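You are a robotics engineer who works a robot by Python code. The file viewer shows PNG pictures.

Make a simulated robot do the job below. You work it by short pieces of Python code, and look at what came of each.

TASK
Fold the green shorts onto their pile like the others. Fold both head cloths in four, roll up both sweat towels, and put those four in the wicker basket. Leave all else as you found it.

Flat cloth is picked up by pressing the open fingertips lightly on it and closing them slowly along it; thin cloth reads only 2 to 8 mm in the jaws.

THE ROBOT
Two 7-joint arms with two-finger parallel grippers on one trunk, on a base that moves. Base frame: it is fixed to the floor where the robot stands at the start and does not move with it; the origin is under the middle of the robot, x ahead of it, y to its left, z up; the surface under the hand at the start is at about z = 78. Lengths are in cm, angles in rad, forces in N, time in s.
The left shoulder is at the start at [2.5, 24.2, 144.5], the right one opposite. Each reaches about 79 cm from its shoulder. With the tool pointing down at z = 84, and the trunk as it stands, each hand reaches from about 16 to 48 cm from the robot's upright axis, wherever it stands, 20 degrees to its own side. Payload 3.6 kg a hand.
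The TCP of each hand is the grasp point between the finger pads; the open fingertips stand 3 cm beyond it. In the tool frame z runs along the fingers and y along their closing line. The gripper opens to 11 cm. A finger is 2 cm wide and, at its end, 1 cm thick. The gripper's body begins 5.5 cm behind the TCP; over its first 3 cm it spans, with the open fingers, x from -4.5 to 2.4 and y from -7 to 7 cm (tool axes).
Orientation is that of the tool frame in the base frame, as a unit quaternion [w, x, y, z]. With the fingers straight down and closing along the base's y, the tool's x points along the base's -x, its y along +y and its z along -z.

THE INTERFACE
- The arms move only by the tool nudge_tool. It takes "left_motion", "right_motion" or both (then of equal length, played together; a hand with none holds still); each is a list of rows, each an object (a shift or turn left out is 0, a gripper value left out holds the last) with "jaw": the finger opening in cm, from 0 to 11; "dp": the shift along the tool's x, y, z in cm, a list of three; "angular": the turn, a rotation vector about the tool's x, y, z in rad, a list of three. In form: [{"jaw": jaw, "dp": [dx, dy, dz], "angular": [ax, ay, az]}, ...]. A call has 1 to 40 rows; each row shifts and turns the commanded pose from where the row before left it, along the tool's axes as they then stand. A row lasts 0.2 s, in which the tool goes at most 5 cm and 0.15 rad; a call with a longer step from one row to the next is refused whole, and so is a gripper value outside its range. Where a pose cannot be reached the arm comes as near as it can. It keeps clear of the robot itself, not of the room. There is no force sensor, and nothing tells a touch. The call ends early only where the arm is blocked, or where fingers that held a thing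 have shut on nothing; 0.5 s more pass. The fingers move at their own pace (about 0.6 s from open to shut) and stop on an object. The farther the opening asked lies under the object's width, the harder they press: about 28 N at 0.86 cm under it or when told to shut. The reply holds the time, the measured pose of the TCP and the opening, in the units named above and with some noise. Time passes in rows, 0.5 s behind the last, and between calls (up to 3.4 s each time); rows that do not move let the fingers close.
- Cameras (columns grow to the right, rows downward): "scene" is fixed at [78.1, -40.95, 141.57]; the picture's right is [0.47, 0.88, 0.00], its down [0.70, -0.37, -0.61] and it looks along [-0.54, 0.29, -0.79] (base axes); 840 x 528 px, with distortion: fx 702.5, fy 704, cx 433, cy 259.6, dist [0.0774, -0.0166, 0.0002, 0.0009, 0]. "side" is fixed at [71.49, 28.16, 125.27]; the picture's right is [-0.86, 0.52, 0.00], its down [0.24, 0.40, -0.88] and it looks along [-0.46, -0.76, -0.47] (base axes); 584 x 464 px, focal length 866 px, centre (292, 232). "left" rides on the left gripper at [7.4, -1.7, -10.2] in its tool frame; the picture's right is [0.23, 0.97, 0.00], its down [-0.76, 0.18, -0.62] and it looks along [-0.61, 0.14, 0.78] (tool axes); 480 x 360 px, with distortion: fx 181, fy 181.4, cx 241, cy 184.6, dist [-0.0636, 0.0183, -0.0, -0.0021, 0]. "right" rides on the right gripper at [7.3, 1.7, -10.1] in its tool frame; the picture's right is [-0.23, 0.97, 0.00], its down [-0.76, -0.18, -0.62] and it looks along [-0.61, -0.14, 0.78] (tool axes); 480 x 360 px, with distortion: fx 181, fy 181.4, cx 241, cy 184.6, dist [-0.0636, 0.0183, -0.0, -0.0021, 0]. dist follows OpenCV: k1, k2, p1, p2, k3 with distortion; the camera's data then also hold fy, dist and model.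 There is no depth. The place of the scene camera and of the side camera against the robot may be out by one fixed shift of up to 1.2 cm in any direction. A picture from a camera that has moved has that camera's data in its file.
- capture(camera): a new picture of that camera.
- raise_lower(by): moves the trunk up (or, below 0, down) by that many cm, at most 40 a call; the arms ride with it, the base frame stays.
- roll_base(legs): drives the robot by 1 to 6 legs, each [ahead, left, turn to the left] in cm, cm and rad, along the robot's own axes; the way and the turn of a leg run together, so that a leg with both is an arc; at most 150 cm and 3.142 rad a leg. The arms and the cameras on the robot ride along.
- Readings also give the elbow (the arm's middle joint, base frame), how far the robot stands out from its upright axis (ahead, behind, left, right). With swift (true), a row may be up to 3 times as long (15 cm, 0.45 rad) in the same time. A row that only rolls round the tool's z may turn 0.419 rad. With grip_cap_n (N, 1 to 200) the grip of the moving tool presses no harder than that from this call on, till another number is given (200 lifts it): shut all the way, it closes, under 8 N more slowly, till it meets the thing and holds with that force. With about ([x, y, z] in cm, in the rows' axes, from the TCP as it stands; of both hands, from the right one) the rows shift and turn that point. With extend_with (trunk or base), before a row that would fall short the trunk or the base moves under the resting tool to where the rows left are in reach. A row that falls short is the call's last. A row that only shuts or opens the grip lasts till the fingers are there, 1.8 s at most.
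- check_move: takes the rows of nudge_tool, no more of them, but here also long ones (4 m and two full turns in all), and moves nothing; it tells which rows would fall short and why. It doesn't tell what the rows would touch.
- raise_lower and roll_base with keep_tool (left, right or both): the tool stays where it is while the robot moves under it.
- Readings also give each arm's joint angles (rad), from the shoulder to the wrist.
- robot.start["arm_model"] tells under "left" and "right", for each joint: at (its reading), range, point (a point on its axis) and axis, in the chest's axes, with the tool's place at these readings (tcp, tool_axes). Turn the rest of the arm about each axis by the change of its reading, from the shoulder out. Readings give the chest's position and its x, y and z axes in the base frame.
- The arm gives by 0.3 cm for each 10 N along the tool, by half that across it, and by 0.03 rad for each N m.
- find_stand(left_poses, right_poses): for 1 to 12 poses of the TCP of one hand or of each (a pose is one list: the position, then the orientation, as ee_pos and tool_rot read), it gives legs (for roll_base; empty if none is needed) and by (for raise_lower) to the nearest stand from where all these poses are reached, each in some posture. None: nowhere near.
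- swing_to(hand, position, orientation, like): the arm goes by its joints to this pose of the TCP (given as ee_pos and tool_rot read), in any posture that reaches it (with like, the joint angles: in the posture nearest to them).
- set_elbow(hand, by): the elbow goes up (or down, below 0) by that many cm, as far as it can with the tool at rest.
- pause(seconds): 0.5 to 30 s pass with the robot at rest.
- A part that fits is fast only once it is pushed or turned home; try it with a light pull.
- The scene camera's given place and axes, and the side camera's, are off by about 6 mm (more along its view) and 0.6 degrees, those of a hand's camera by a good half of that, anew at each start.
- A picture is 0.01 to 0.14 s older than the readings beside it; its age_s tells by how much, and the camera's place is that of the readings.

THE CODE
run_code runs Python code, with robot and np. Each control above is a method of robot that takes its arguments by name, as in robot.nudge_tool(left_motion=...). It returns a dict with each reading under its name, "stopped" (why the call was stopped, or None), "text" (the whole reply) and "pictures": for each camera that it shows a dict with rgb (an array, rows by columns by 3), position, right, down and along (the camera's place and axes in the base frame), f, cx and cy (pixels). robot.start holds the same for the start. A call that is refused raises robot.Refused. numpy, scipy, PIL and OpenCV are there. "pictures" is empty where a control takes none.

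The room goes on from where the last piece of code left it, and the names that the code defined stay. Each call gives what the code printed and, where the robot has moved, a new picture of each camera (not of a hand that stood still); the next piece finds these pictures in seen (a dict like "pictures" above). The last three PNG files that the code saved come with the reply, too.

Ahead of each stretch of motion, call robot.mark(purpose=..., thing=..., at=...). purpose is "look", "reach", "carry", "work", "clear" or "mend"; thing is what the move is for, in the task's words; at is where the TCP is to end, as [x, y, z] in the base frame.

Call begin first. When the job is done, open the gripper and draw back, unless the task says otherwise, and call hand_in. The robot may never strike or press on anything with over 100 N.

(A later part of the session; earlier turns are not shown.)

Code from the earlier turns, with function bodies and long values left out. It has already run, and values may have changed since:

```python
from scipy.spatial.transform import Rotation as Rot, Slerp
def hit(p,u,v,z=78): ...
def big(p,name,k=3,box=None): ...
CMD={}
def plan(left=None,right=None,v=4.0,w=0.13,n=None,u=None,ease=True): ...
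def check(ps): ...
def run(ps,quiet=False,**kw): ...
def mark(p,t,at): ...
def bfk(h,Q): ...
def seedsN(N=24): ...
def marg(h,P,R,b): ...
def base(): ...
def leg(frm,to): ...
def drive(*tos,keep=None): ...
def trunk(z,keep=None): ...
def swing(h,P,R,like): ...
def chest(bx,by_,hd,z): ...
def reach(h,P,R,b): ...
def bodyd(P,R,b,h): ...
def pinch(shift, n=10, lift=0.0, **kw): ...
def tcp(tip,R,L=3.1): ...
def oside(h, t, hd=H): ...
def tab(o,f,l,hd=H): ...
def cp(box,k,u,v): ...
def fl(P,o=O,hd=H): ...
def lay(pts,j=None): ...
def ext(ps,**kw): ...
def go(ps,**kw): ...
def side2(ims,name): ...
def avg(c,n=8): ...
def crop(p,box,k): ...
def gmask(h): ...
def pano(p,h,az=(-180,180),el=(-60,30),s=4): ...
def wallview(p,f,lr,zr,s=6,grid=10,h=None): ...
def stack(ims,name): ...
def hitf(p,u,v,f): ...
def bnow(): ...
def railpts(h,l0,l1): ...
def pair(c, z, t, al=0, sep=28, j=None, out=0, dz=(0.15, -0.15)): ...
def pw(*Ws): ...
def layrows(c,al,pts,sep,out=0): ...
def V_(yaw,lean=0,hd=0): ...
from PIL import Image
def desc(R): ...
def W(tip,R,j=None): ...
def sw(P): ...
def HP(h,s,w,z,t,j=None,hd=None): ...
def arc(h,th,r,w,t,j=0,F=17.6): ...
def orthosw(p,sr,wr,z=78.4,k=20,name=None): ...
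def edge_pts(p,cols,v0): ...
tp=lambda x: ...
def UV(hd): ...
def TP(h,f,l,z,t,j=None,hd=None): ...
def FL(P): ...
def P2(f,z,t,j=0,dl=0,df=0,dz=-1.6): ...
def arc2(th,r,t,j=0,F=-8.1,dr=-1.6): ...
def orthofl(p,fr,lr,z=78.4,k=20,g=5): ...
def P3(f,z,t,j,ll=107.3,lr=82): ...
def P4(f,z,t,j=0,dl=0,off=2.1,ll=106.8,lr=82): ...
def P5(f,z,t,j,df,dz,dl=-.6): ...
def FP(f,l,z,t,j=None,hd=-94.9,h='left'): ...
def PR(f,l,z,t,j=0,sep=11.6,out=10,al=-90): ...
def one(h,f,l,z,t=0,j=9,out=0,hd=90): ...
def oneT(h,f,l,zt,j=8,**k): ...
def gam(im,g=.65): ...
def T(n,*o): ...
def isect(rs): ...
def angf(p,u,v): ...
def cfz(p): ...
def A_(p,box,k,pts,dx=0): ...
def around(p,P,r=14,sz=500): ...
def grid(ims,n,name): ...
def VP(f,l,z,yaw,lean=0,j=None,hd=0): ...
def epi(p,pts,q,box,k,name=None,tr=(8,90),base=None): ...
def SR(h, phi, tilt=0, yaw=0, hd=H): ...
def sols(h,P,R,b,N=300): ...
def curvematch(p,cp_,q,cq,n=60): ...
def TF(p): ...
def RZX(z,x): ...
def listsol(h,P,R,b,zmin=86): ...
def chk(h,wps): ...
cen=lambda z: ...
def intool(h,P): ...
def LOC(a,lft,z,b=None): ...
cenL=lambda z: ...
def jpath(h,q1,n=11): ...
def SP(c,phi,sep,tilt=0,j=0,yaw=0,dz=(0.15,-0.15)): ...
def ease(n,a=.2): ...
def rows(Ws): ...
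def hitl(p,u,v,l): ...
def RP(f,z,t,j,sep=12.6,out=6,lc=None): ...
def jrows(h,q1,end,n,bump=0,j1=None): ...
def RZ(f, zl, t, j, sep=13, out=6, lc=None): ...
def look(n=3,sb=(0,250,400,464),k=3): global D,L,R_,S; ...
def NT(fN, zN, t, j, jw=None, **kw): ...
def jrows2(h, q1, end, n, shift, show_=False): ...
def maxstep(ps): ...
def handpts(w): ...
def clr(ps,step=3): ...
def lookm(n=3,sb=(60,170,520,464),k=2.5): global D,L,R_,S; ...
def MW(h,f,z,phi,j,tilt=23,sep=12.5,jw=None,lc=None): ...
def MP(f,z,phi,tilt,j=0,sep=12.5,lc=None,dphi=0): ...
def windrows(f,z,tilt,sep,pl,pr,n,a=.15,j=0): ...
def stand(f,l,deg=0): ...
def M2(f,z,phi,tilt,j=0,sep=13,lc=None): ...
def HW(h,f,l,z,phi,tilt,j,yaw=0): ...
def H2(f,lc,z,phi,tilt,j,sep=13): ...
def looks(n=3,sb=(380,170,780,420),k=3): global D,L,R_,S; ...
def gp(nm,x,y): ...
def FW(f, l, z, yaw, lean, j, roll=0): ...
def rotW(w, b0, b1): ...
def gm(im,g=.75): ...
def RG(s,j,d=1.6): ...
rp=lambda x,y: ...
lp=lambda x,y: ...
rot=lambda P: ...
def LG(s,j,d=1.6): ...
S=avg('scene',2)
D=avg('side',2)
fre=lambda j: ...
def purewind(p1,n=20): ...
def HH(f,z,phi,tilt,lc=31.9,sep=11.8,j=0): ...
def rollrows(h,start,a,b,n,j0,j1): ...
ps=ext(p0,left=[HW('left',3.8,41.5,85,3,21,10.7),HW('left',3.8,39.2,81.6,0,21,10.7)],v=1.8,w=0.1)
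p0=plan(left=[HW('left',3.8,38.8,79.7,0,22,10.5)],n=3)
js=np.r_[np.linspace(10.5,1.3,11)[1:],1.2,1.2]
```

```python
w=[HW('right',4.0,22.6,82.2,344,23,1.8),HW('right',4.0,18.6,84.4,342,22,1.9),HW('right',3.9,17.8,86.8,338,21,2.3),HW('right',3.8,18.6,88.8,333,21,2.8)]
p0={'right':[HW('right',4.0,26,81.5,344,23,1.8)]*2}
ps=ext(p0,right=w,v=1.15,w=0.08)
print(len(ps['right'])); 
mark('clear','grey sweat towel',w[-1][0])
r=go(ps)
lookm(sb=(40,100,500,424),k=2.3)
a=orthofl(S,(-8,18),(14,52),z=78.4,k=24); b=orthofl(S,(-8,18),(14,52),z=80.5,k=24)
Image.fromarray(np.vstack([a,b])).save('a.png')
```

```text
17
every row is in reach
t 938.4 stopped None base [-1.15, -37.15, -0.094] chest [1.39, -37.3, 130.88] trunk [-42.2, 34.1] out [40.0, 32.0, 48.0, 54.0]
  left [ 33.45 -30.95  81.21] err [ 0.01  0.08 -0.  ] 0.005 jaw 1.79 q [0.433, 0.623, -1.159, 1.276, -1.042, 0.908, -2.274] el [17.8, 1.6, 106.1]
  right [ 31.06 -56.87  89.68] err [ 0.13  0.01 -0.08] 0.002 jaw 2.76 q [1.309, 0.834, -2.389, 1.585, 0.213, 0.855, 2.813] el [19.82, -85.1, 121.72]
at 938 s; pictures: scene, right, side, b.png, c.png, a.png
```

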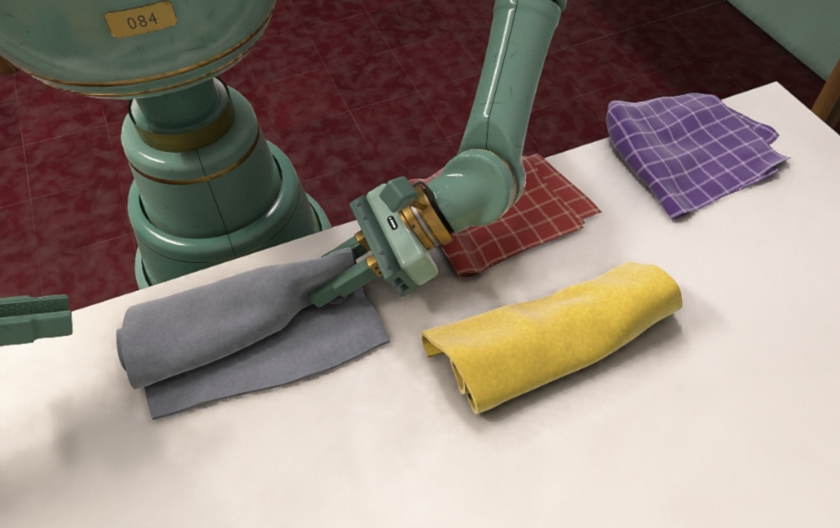

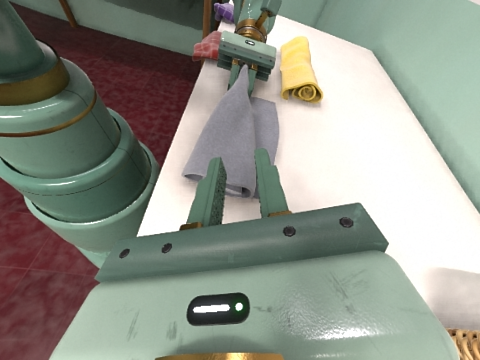

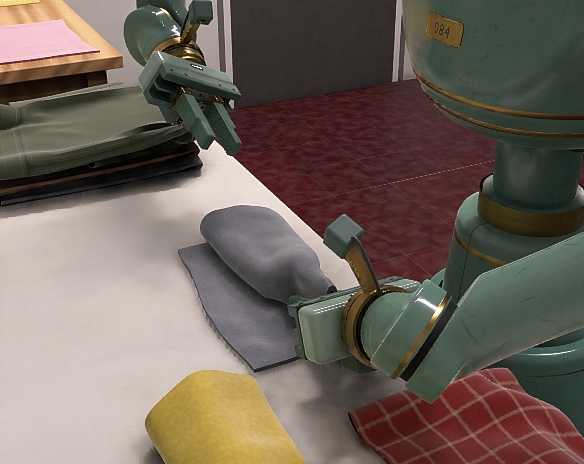

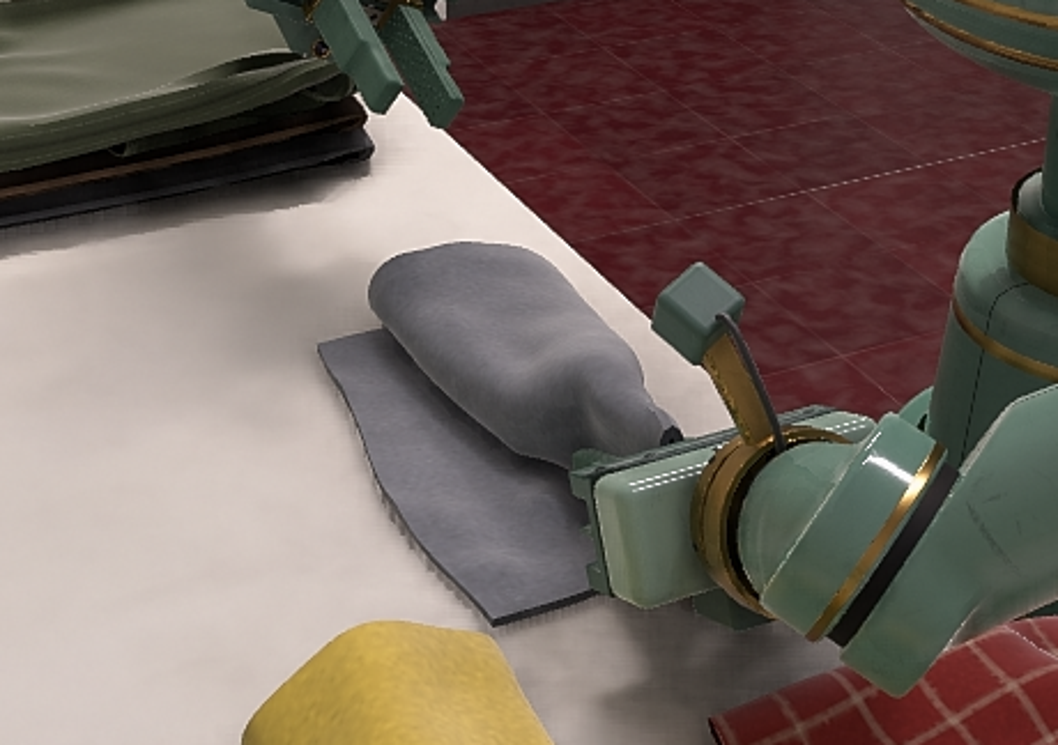

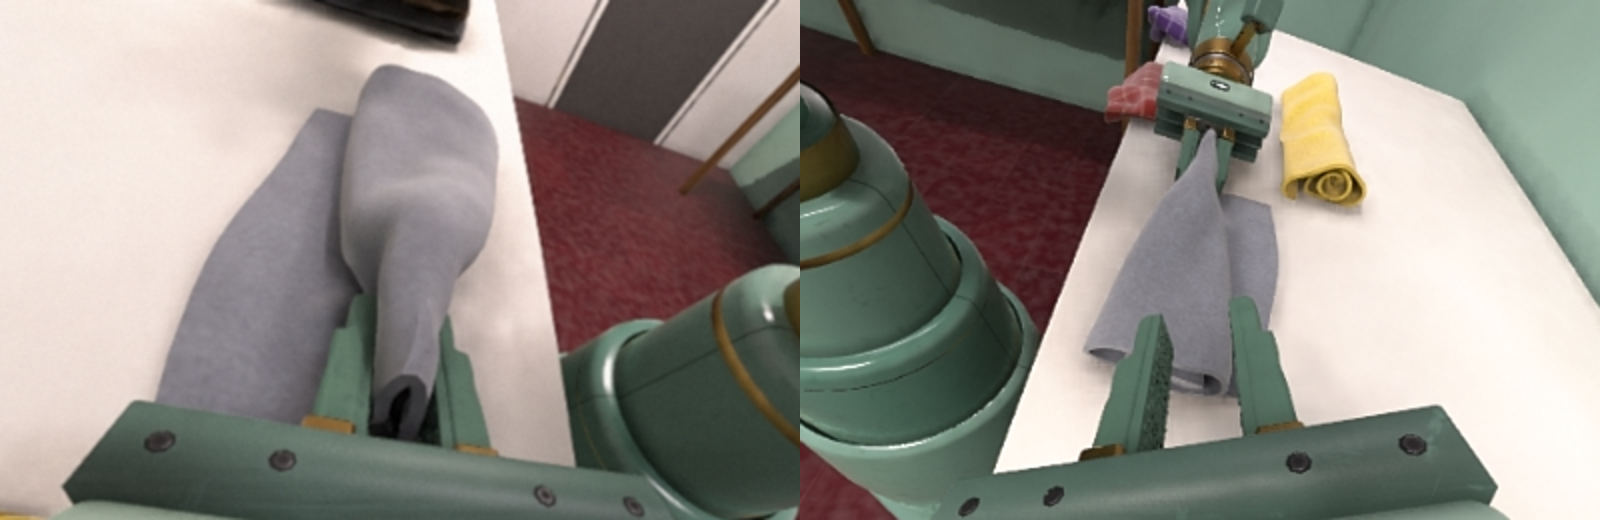

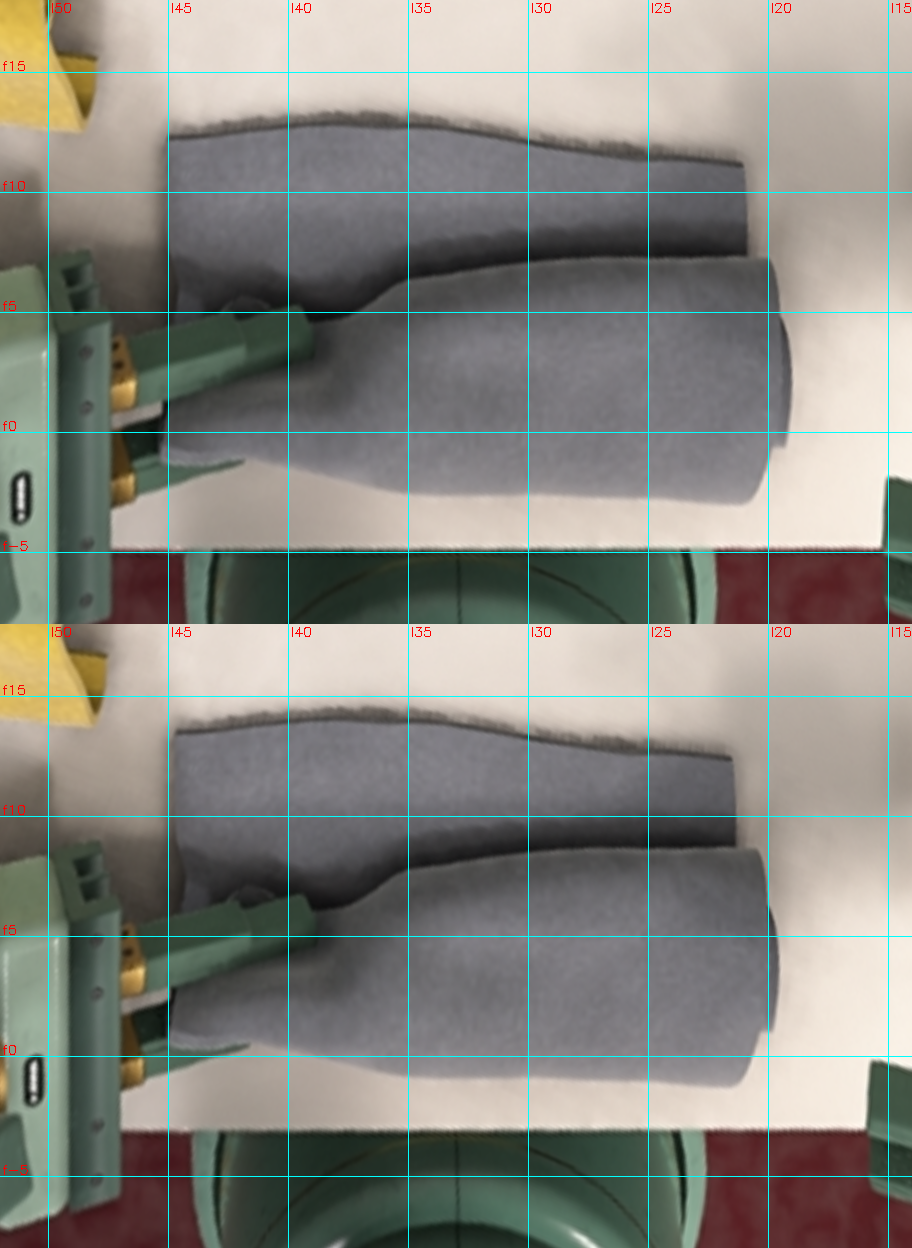

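```python
p0={'right':rollrows('right',CMD['right'],333,12,16,2.8,9.6)}
ps=ext(p0,right=[HW('right',3.6,22.6,85.3,3,21,11),HW('right',3.55,25.3,81.9,0,21,11)],v=1.8,w=0.1)
print(len(ps['right']),maxstep(ps)); clr(ps,3)
mark('reach','grey sweat towel',ps['right'][-1][0])
r=go(ps)
lookm(sb=(40,100,500,424),k=2.3)
```

```text
24 {'right': (np.float64(1.61), np.float64(0.398))}
0 right tine 86.6 body 84.7 cam 98.9 l 1.1..19.4
3 right tine 85.6 body 85.0 cam 89.7 l 0.8..19.8
6 right tine 86.8 body 87.8 cam 84.6 l 0.9..19.3
9 right tine 84.7 body 85.2 cam 86.1 l 1.2..20.1
12 right tine 83.9 body 84.0 cam 95.4 l 1.1..20.4
15 right tine 86.6 body 86.3 cam 101.1 l 0.9..19.4
18 right tine 85.0 body 84.8 cam 99.4 l 3.4..21.7
21 right tine 82.0 body 81.8 cam 96.2 l 6.6..24.8
23 right tine 80.8 body 80.6 cam 94.9 l 7.5..25.7
every row is in reach
t 943.7 stopped None base [-1.15, -37.15, -0.094] chest [1.4, -37.3, 130.83] trunk [-42.2, 34.1] out [40.0, 32.0, 48.0, 49.0]
  left [ 33.45 -30.95  81.21] err [ 0.01  0.08 -0.  ] 0.005 jaw 1.79 q [0.433, 0.623, -1.159, 1.278, -1.042, 0.908, -2.272] el [17.8, 1.6, 106.1]
  right [ 31.41 -50.2   82.76] err [ 0.16 -0.02 -0.1 ] 0.0 jaw 10.91 q [0.443, 0.682, -1.176, 1.349, -1.005, 0.901, -2.267] el [10.31, -80.0, 107.12]
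at 944 s; pictures: scene, right, side, b.png, c.png
```

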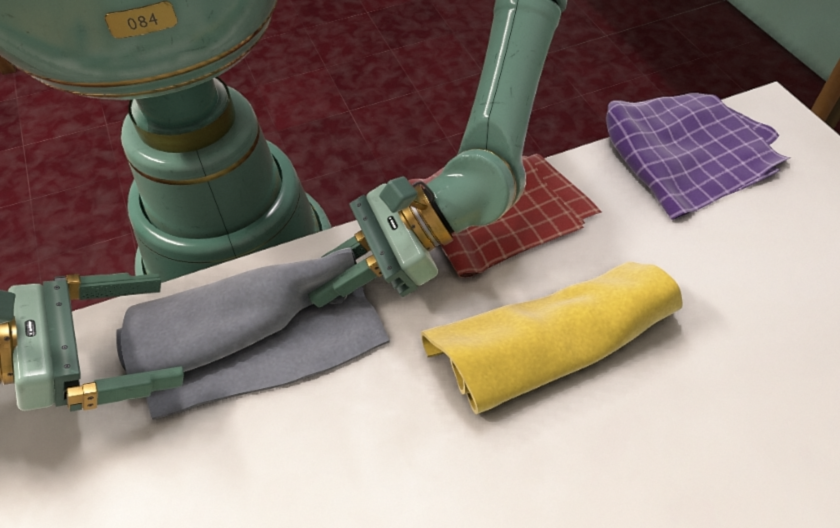

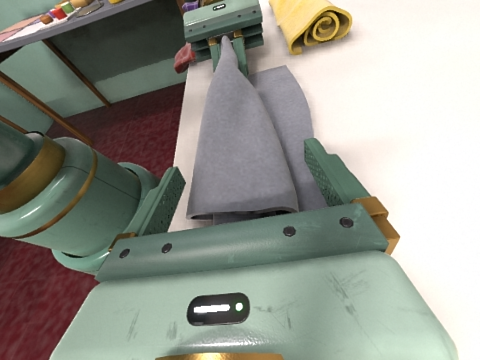

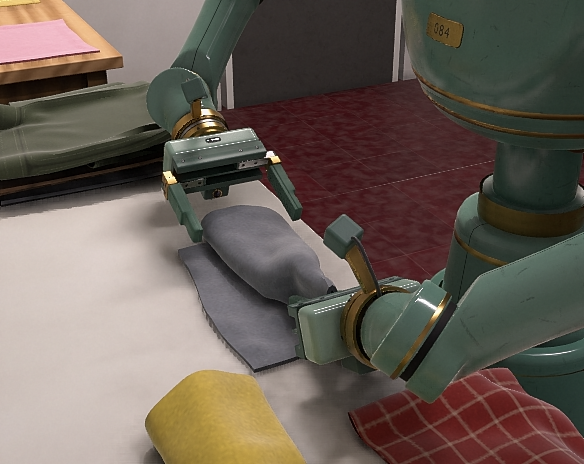

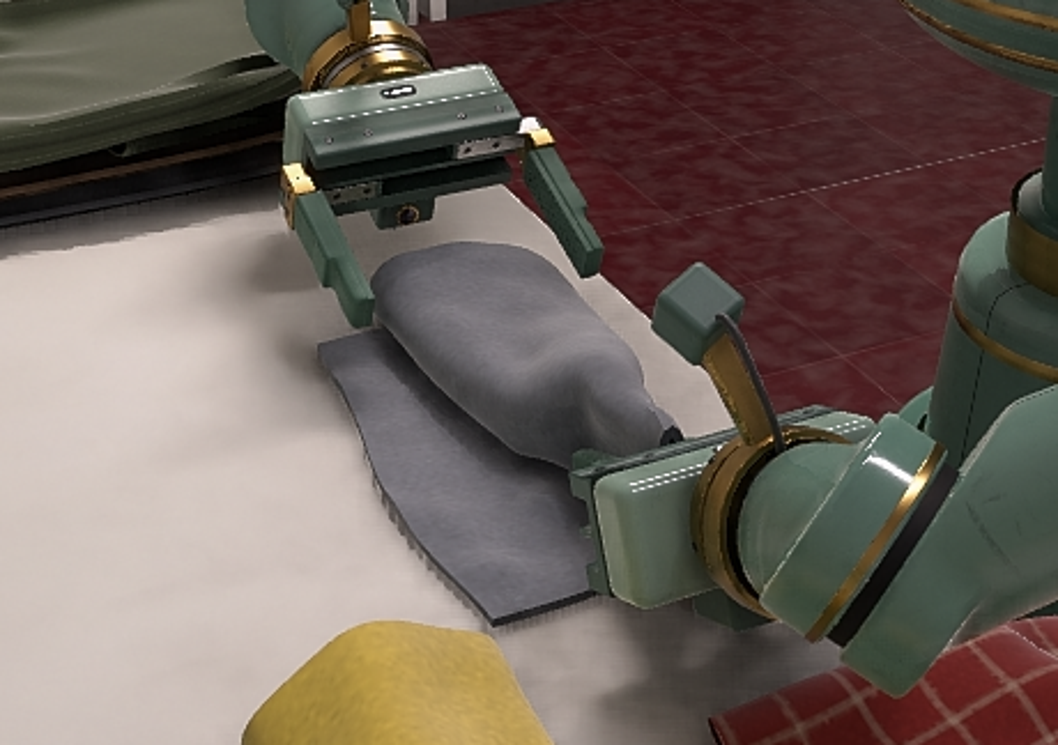

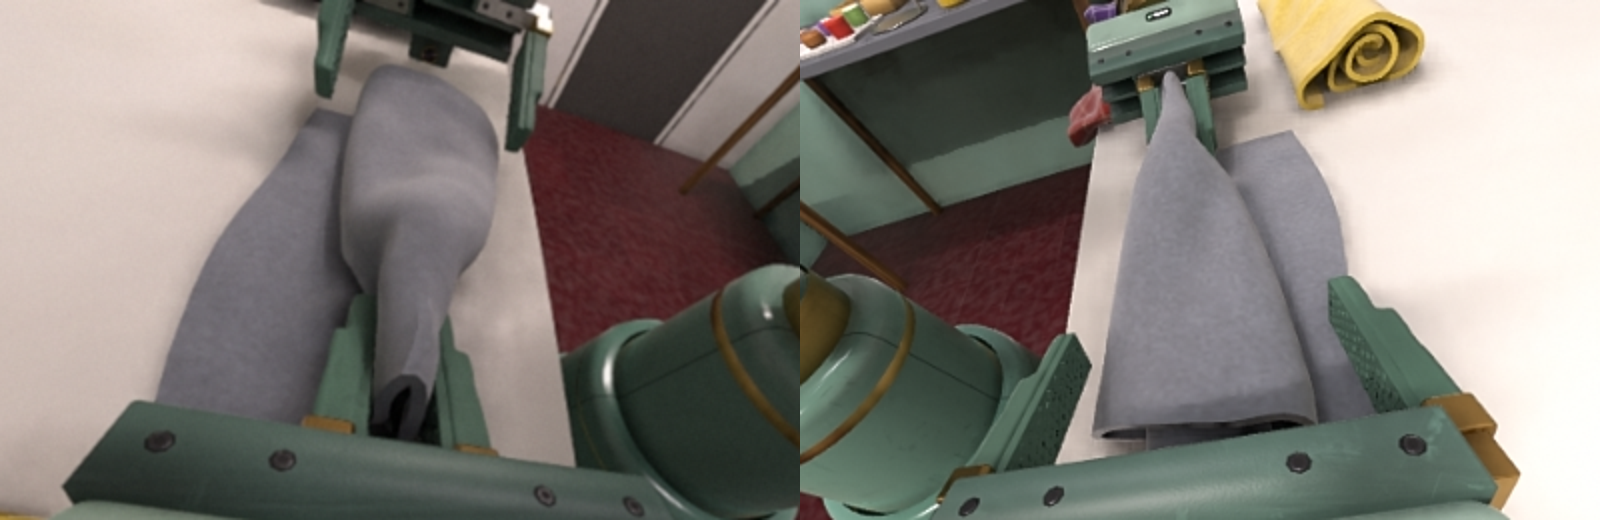

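```python
p0=plan(right=[HW('right',3.55,25.9,80.0,0,22,10.9)],n=3)
js=np.r_[np.linspace(10.9,1.3,12)[1:],1.2,1.2]
p0['right']+=[HW('right',3.55+0.65*min(1,i/6),25.9,80.0-0.15*min(1,i/5),0,22,j) for i,j in enumerate(js)]
mark('work','grey sweat towel',p0['right'][-1][0])
r=go(p0)
lookm(sb=(40,100,500,424),k=2.3)
```

```text
every row is in reach
t 948.1 stopped None base [-1.15, -37.15, -0.094] chest [1.38, -37.29, 130.83] trunk [-42.2, 34.1] out [40.0, 32.0, 48.0, 48.0]
  left [ 33.45 -30.96  81.21] err [ 0.01  0.07 -0.  ] 0.005 jaw 1.79 q [0.433, 0.623, -1.159, 1.278, -1.042, 0.908, -2.272] el [17.8, 1.6, 106.1]
  right [ 32.1  -49.64  80.86] err [ 0.15 -0.02 -0.  ] 0.003 jaw 1.86 q [0.454, 0.618, -1.182, 1.243, -1.016, 0.927, -2.311] el [11.12, -78.41, 106.2]
at 948 s; pictures: scene, right, side, b.png, c.png
```

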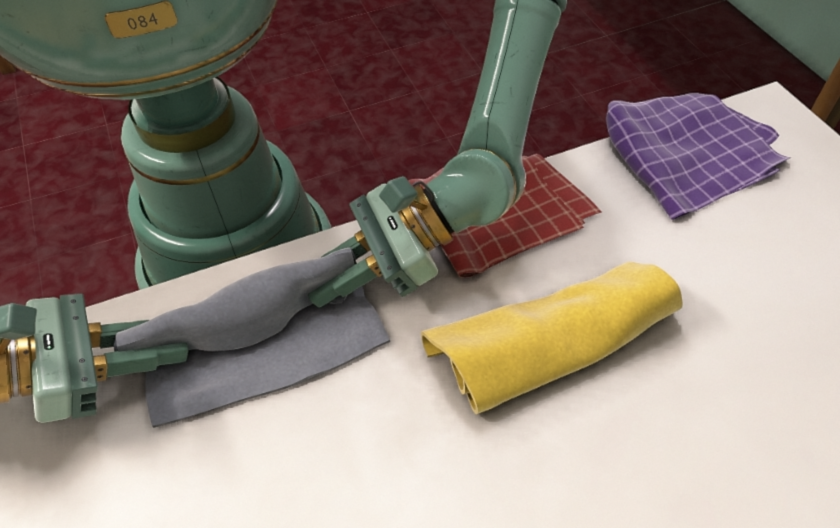

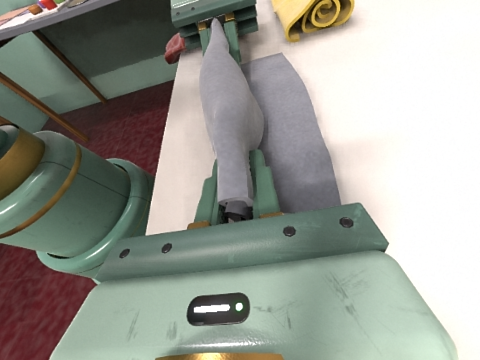

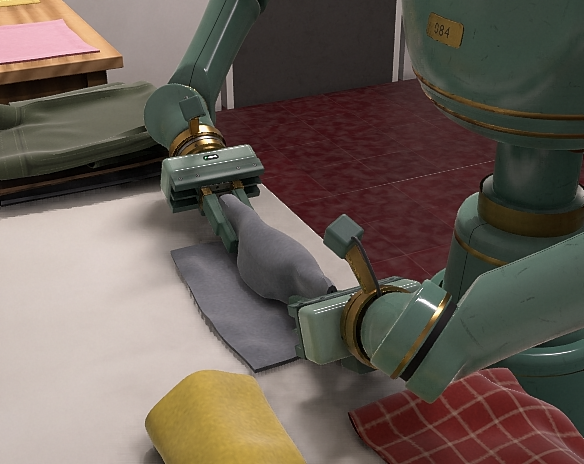

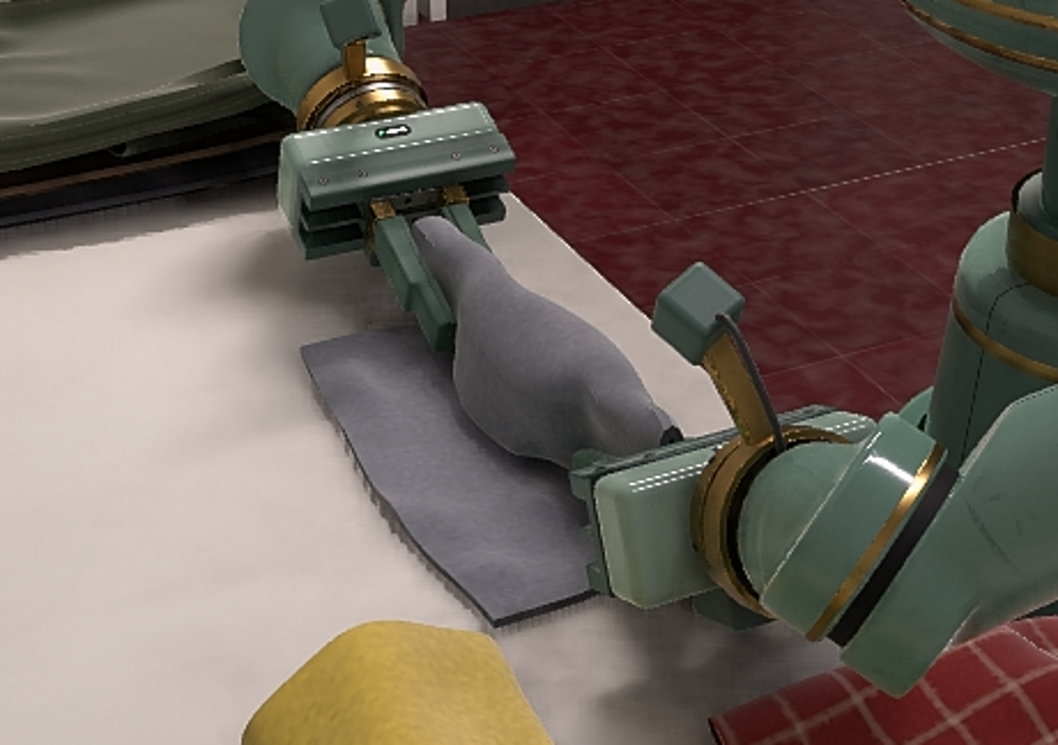

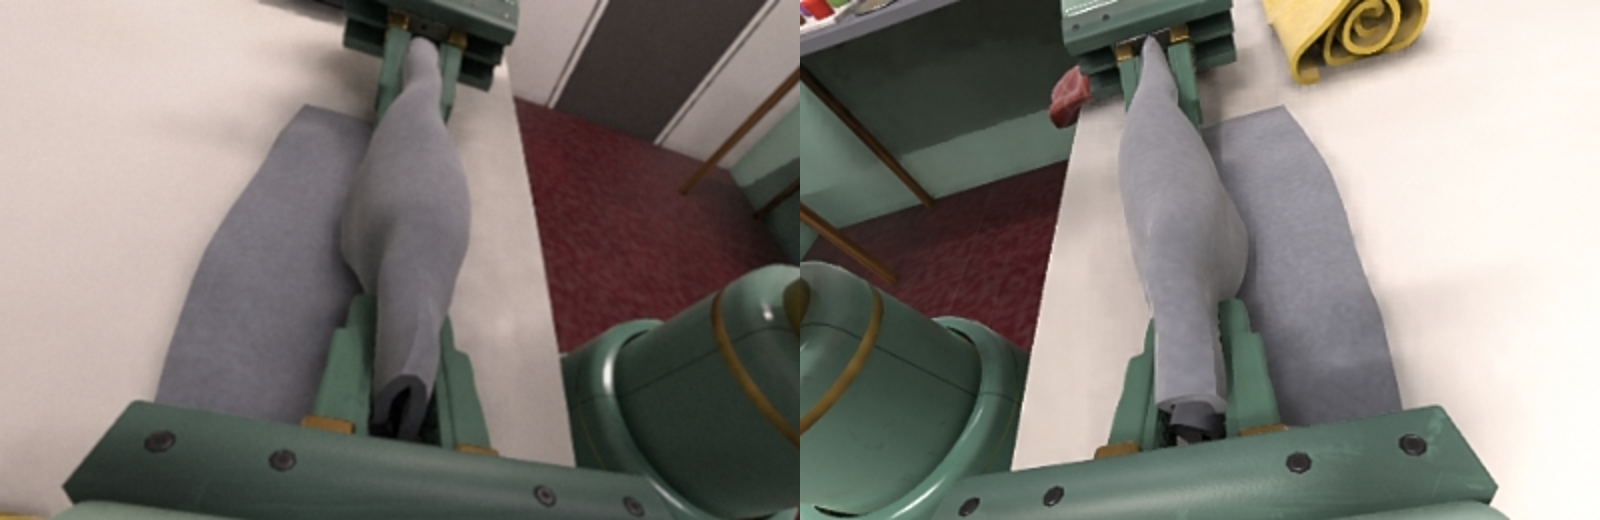

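```python
def G(f,z,phi,tilt,lc,sep=12.8,j=1.2): return H2(f,lc,z,phi,tilt,j,sep)
wp=[G(4.0,82.4,10,23,32.3),G(3.2,83.4,55,24,31.8),G(2.2,83.1,92,24,31.2),G(1.4,82.1,118,24,30.8)]
ps=plan(left=[w['left'] for w in wp],right=[w['right'] for w in wp],v=1.5,w=0.13)
print(len(ps['left']),maxstep(ps)); clr(ps,2); check(ps)
X=handpts(ps['left'][-1]); print(np.round([FL(x) for x in X],1))
```

```text
19 {'left': (np.float64(1.34), np.float64(0.125)), 'right': (np.float64(1.37), np.float64(0.125))}
0 left tine 79.5 body 79.4 cam 93.8 l 38.4..56.5 | right tine 79.2 body 79.1 cam 93.4 l 8.2..26.3
2 left tine 81.5 body 80.6 cam 95.4 l 38.2..56.3 | right tine 81.2 body 80.3 cam 95.1 l 8.2..26.4
4 left tine 81.7 body 80.0 cam 94.6 l 37.9..56.0 | right tine 81.4 body 79.7 cam 94.3 l 8.3..26.4
6 left tine 81.8 body 79.6 cam 93.2 l 37.6..55.5 | right tine 81.5 body 79.3 cam 92.9 l 8.4..26.3
8 left tine 81.8 body 79.4 cam 91.4 l 37.4..55.5 | right tine 81.5 body 79.1 cam 91.1 l 8.1..26.2
10 left tine 81.8 body 79.6 cam 89.2 l 37.2..55.5 | right tine 81.5 body 79.3 cam 88.9 l 7.6..25.9
12 left tine 81.8 body 80.1 cam 86.9 l 37.0..55.4 | right tine 81.5 body 79.8 cam 86.6 l 7.3..25.6
14 left tine 81.5 body 80.0 cam 84.6 l 36.8..55.1 | right tine 81.2 body 79.7 cam 84.3 l 7.1..25.4
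16 left tine 80.8 body 79.3 cam 82.3 l 36.5..54.8 | right tine 80.5 body 79.0 cam 82.0 l 7.0..25.2
18 left tine 80.5 body 79.1 cam 81.4 l 36.4..54.6 | right tine 80.2 body 78.8 cam 81.1 l 7.0..25.2
18 left tine 80.5 body 79.1 cam 81.4 l 36.4..54.6 | right tine 80.2 body 78.8 cam 81.1 l 7.0..25.2
every row is in reach
[[-0.2 37.6 81.4]
 [ 1.3 36.4 84. ]
 [ 1.5 38.  80.5]
 [ 3.  36.8 83.1]
 [-5.9 46.7 82. ]
 [ 0.7 41.7 93.3]
 [ 0.2 48.  79.1]
 [ 6.8 43.  90.4]
 [ 7.9 52.2 81.4]
 [10.8 50.  86.2]
 [-3.  51.9 91.3]
 [ 5.8 53.8 87.1]
 [ 3.8 51.  93.2]
 [-1.  54.6 85.2]]
at 948 s; pictures: scene, side
```

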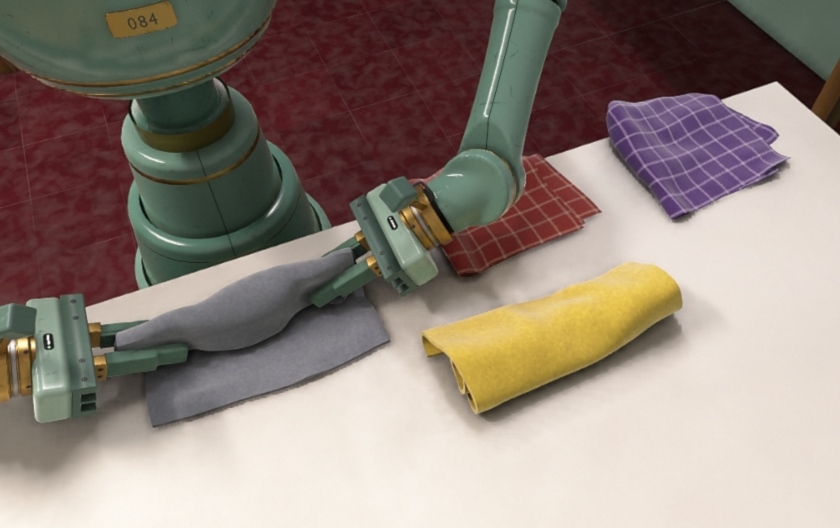

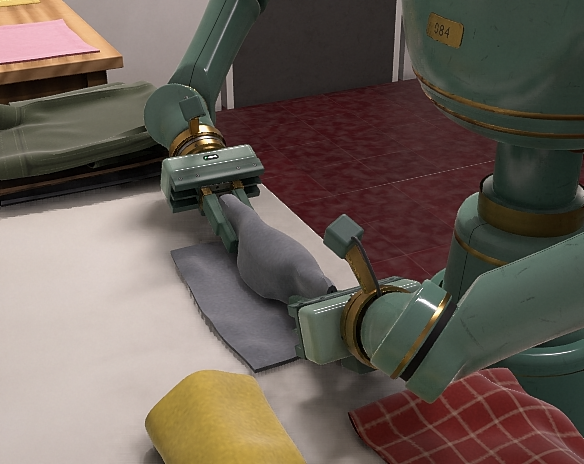

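```python
wp=[G(4.0,82.6,10,23,32.3),G(3.2,83.7,55,24,31.8),G(2.2,83.3,92,24,31.2),G(1.4,82.3,118,24,30.8)]
ps=plan(left=[w['left'] for w in wp],right=[w['right'] for w in wp],v=1.5,w=0.13)
mark('work','grey sweat towel',wp[-1]['right'][0])
r=go(ps)
lookm(sb=(60,130,460,400),k=2.6)
big(S,'a.png',3,(60,200,460,460))
```

```text
every row is in reach
t 952.5 stopped None base [-1.15, -37.15, -0.094] chest [1.42, -37.29, 130.85] trunk [-42.2, 34.1] out [40.0, 32.0, 50.0, 51.0]
  left [ 30.6  -32.62  83.68] err [-0.01 -0.19 -0.03] 0.008 jaw 1.66 q [0.665, 0.735, -1.585, 1.517, -0.627, 0.567, -0.236] el [21.39, 3.99, 110.08]
  right [ 29.14 -50.63  83.32] err [ 0.1   0.2  -0.09] 0.004 jaw 1.72 q [0.654, 0.792, -1.567, 1.487, -0.621, 0.668, -0.312] el [12.8, -82.82, 110.9]
at 952 s; pictures: scene, right, left, side, b.png, c.png, a.png
```

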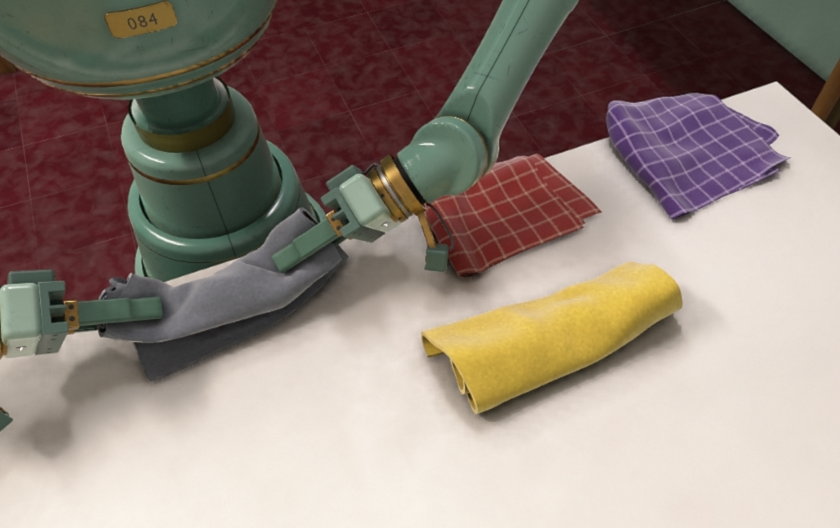

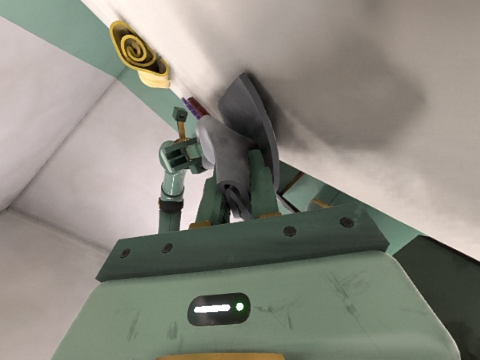

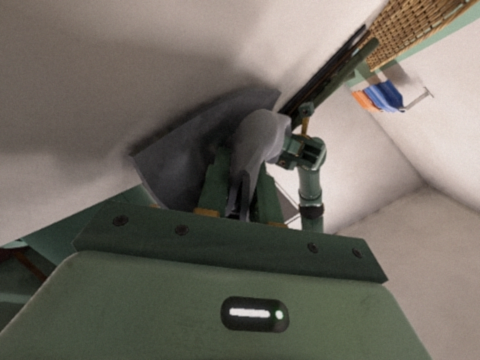

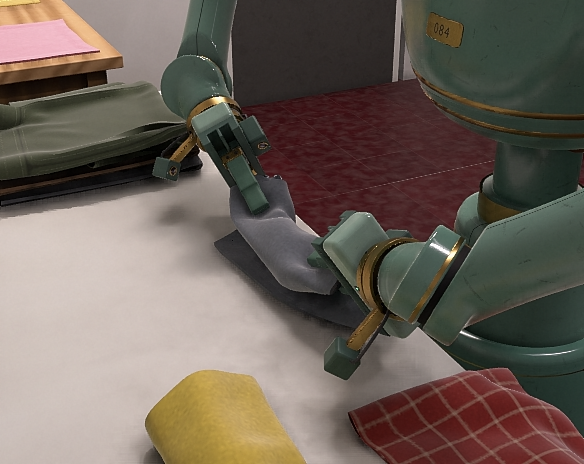

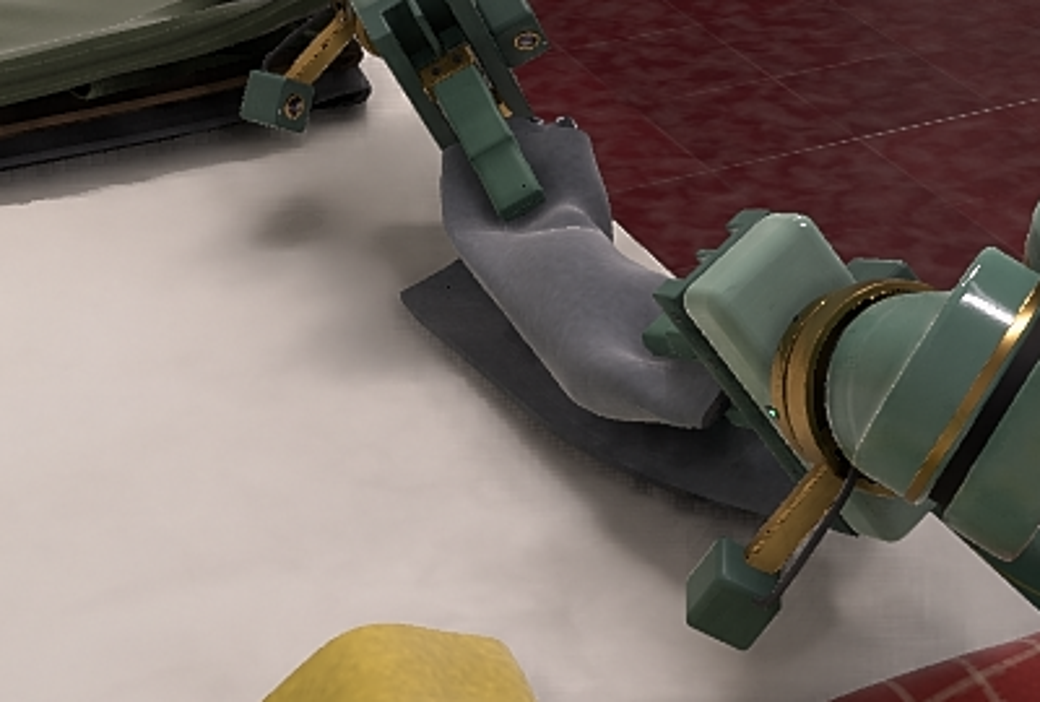

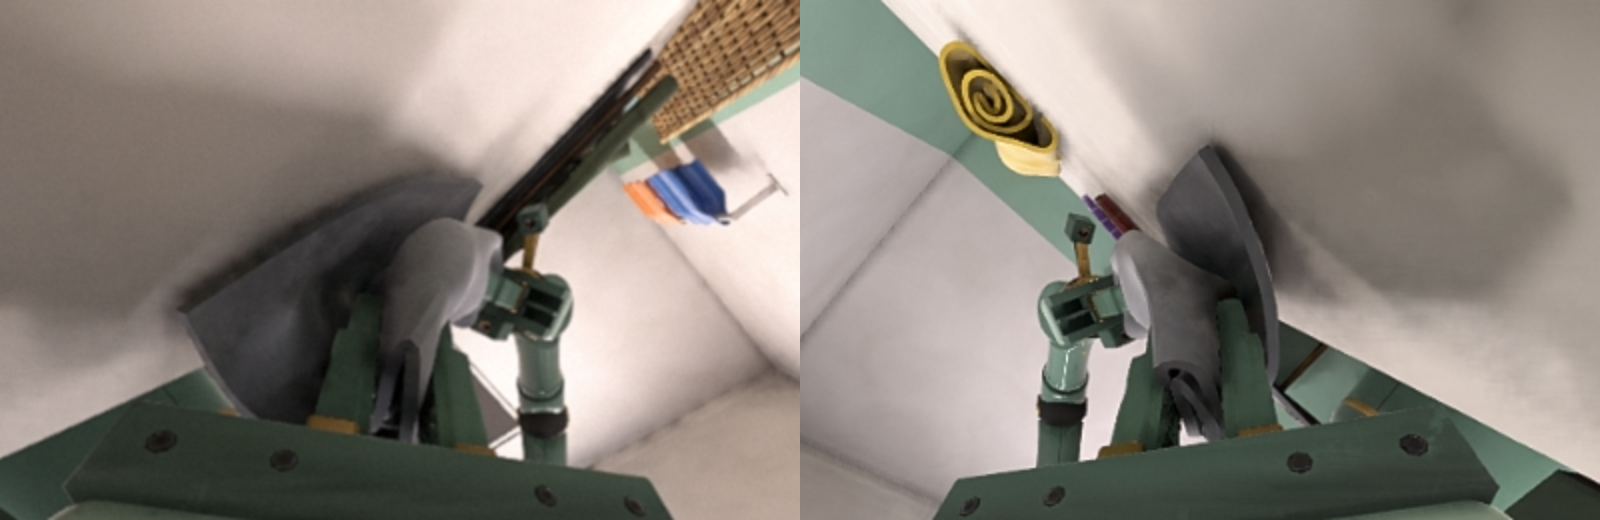

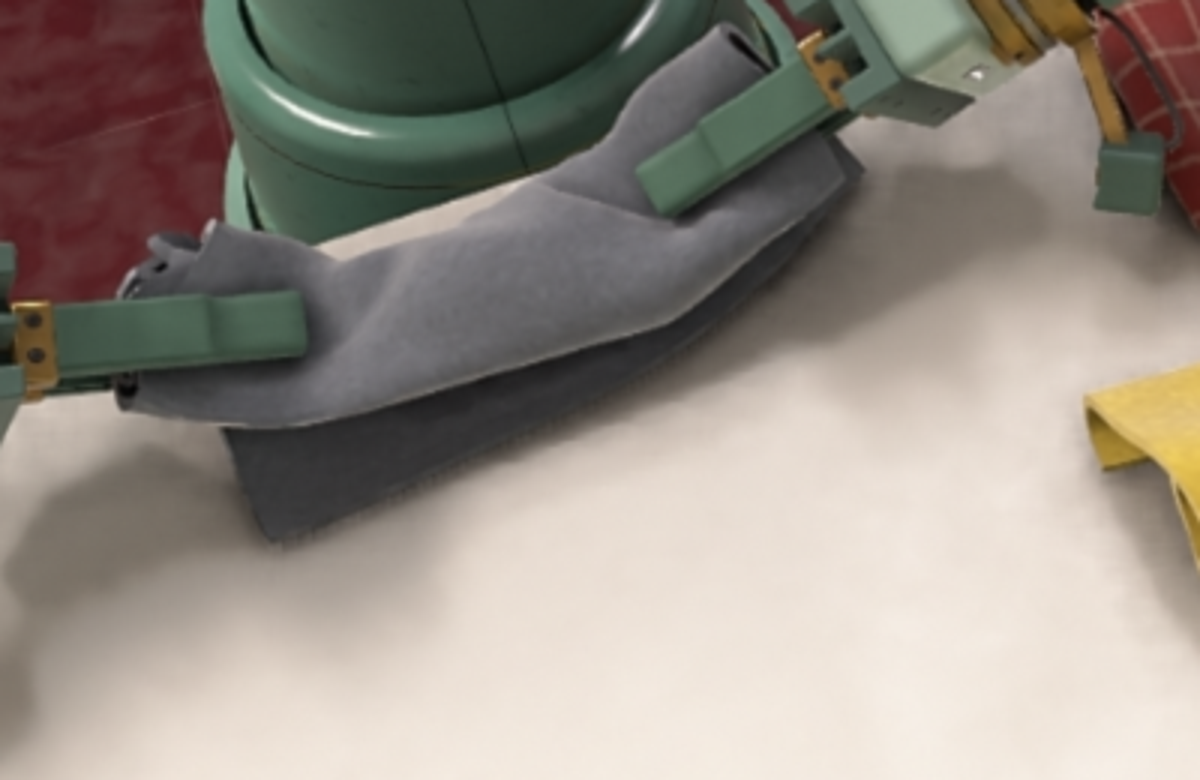

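```python
for n_,uv in (('right corner',(152,380)),('mid',(250,335)),('left corner',(347,256))):
    print(n_,FL(hit(S,*uv,78.2)))
for n_,uv in (('front mid',(240,317)),('rear mid',(205,280))):
    print(n_,FL(hit(S,*uv,81.5)),FL(hit(S,*uv,83)))
for n_,uv in (('right corner',(214,243)),('mid',(290,309))):
    print('side',n_,FL(hit(D,*uv,78.2)))
```

```text
right corner [ 6.8 21.7 78.2]
mid [ 5.6 31.9 78.2]
left corner [-0.3 44.6 78.2]
front mid [ 5.4 31.7 81.5] [ 6.5 31.8 83. ]
rear mid [-0.7 29.4 81.5] [ 0.6 29.5 83. ]
side right corner [ 6.7 20.9 78.2]
side mid [ 4.8 37.2 78.2]
at 952 s; pictures: none, as the robot has not moved
```

```python
a=G(1.6,81.9,136,24,30.8,12.0)
ps=plan(left=[a['left']],right=[a['right']],v=1.5,w=0.1)
b=G(2.55,82.8,136,24,30.8,12.0,4.5)
ps=ext(ps,left=[b['left']],right=[b['right']],n=4)
c=G(2.55,84.2,136,24,30.8,20,4.6); d=G(2.55,86.6,134,24,30.8,28.5,4.8)
ps=ext(ps,left=[c['left'],d['left']],right=[c['right'],d['right']],v=1.1)
print(len(ps['left']),maxstep(ps)); clr(ps,2); check(ps)
for h in ps:
    for i in (-6,-4,-1):
        print(h,np.round([FL(x) for x in handpts(ps[h][i])[[6,8,13]]],1).tolist())
```

```text
20 {'right': (np.float64(1.08), np.float64(0.084)), 'left': (np.float64(1.08), np.float64(0.084))}
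0 right tine 80.4 body 79.0 cam 81.0 l 7.1..25.2 | left tine 80.7 body 79.3 cam 81.3 l 36.4..54.5
2 right tine 80.2 body 79.1 cam 80.0 l 7.5..25.4 | left tine 80.5 body 79.4 cam 80.3 l 36.2..54.1
4 right tine 80.1 body 79.2 cam 79.3 l 7.7..25.5 | left tine 80.4 body 79.5 cam 79.6 l 36.1..53.9
6 right tine 80.0 body 79.7 cam 79.8 l 7.7..25.8 | left tine 80.3 body 80.0 cam 80.1 l 35.8..53.9
8 right tine 79.9 body 80.1 cam 80.2 l 7.7..26.0 | left tine 80.2 body 80.4 cam 80.5 l 35.6..53.9
10 right tine 80.2 body 80.4 cam 80.5 l 6.9..25.2 | left tine 80.5 body 80.7 cam 80.8 l 36.4..54.7
12 right tine 80.8 body 81.0 cam 81.2 l 4.9..23.2 | left tine 81.1 body 81.3 cam 81.5 l 38.4..56.7
14 right tine 81.6 body 81.9 cam 82.0 l 3.0..21.3 | left tine 81.9 body 82.2 cam 82.3 l 40.3..58.6
16 right tine 82.6 body 82.8 cam 83.1 l 1.1..19.4 | left tine 82.9 body 83.1 cam 83.4 l 42.2..60.5
18 right tine 83.5 body 83.7 cam 84.0 l -0.4..18.0 | left tine 83.8 body 84.0 cam 84.3 l 43.6..62.0
19 right tine 83.6 body 83.8 cam 84.2 l -0.5..17.8 | left tine 83.9 body 84.1 cam 84.5 l 43.8..62.1
every row is in reach
right [[9.2, 13.5, 90.8], [11.0, 6.1, 85.9], [6.1, 5.8, 94.6]]
right [[9.2, 11.6, 91.9], [11.0, 4.3, 87.0], [6.1, 4.0, 95.6]]
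right [[9.1, 10.1, 93.0], [11.1, 2.7, 88.1], [6.0, 2.4, 96.7]]
left [[-0.8, 52.1, 82.2], [6.7, 57.2, 82.3], [-1.0, 58.6, 88.5]]
left [[-0.7, 54.0, 83.1], [6.8, 59.0, 83.4], [-1.0, 60.5, 89.4]]
left [[-0.6, 55.6, 84.1], [6.9, 60.6, 84.5], [-0.9, 62.1, 90.4]]
at 952 s; pictures: scene, side
```

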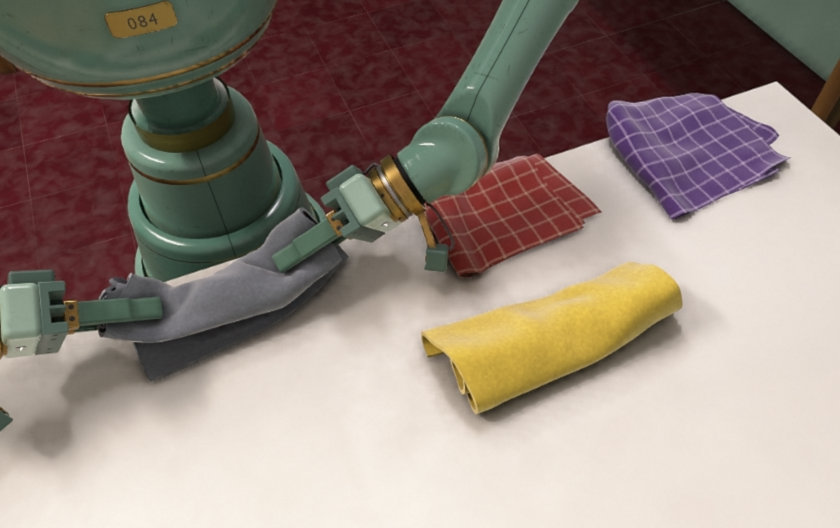

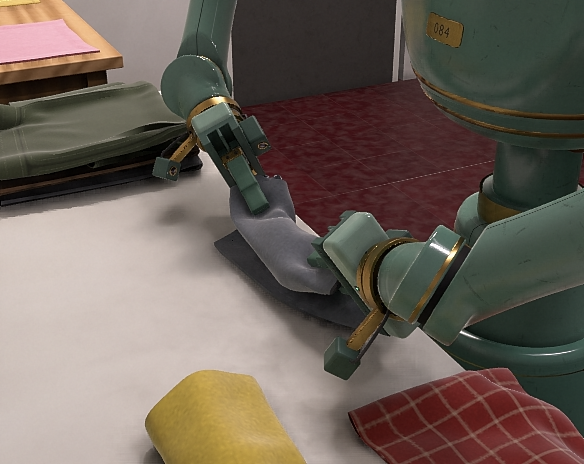

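```python
LCg=31.4
a=G(1.6,81.9,136,24,LCg,12.0)
ps=plan(left=[a['left']],right=[a['right']],v=1.5,w=0.1)
b=G(2.55,82.8,136,24,LCg,12.0,4.5)
ps=ext(ps,left=[b['left']],right=[b['right']],n=4)
c=G(2.55,84.3,136,24,LCg,19.5,4.6); d=G(2.55,86.1,136,24,LCg,26.2,4.7); e=G(2.55,89,130,24,LCg,28.5,4.8)
ps=ext(ps,left=[c['left'],d['left'],e['left']],right=[c['right'],d['right'],e['right']],v=1.15)
mark('clear','grey sweat towel',e['right'][0])
r=go(ps)
lookm(sb=(60,130,460,400),k=2.6)
big(S,'a.png',3,(60,200,460,460))
```

```text
every row is in reach
t 957.2 stopped None base [-1.15, -37.15, -0.094] chest [1.42, -37.29, 130.85] trunk [-42.2, 34.1] out [39.0, 32.0, 56.0, 56.0]
  left [ 32.52 -24.12  90.34] err [ 0.04 -0.01 -0.07] 0.002 jaw 4.77 q [0.836, 1.023, -1.667, 1.712, -0.567, 0.684, -0.052] el [20.6, 10.41, 117.21]
  right [ 29.76 -58.12  90.04] err [ 0.2   0.03 -0.07] 0.006 jaw 4.84 q [0.796, 1.049, -1.609, 1.663, -0.611, 0.778, -0.086] el [10.91, -88.09, 117.28]
at 957 s; pictures: scene, right, left, side, b.png, c.png, a.png
```

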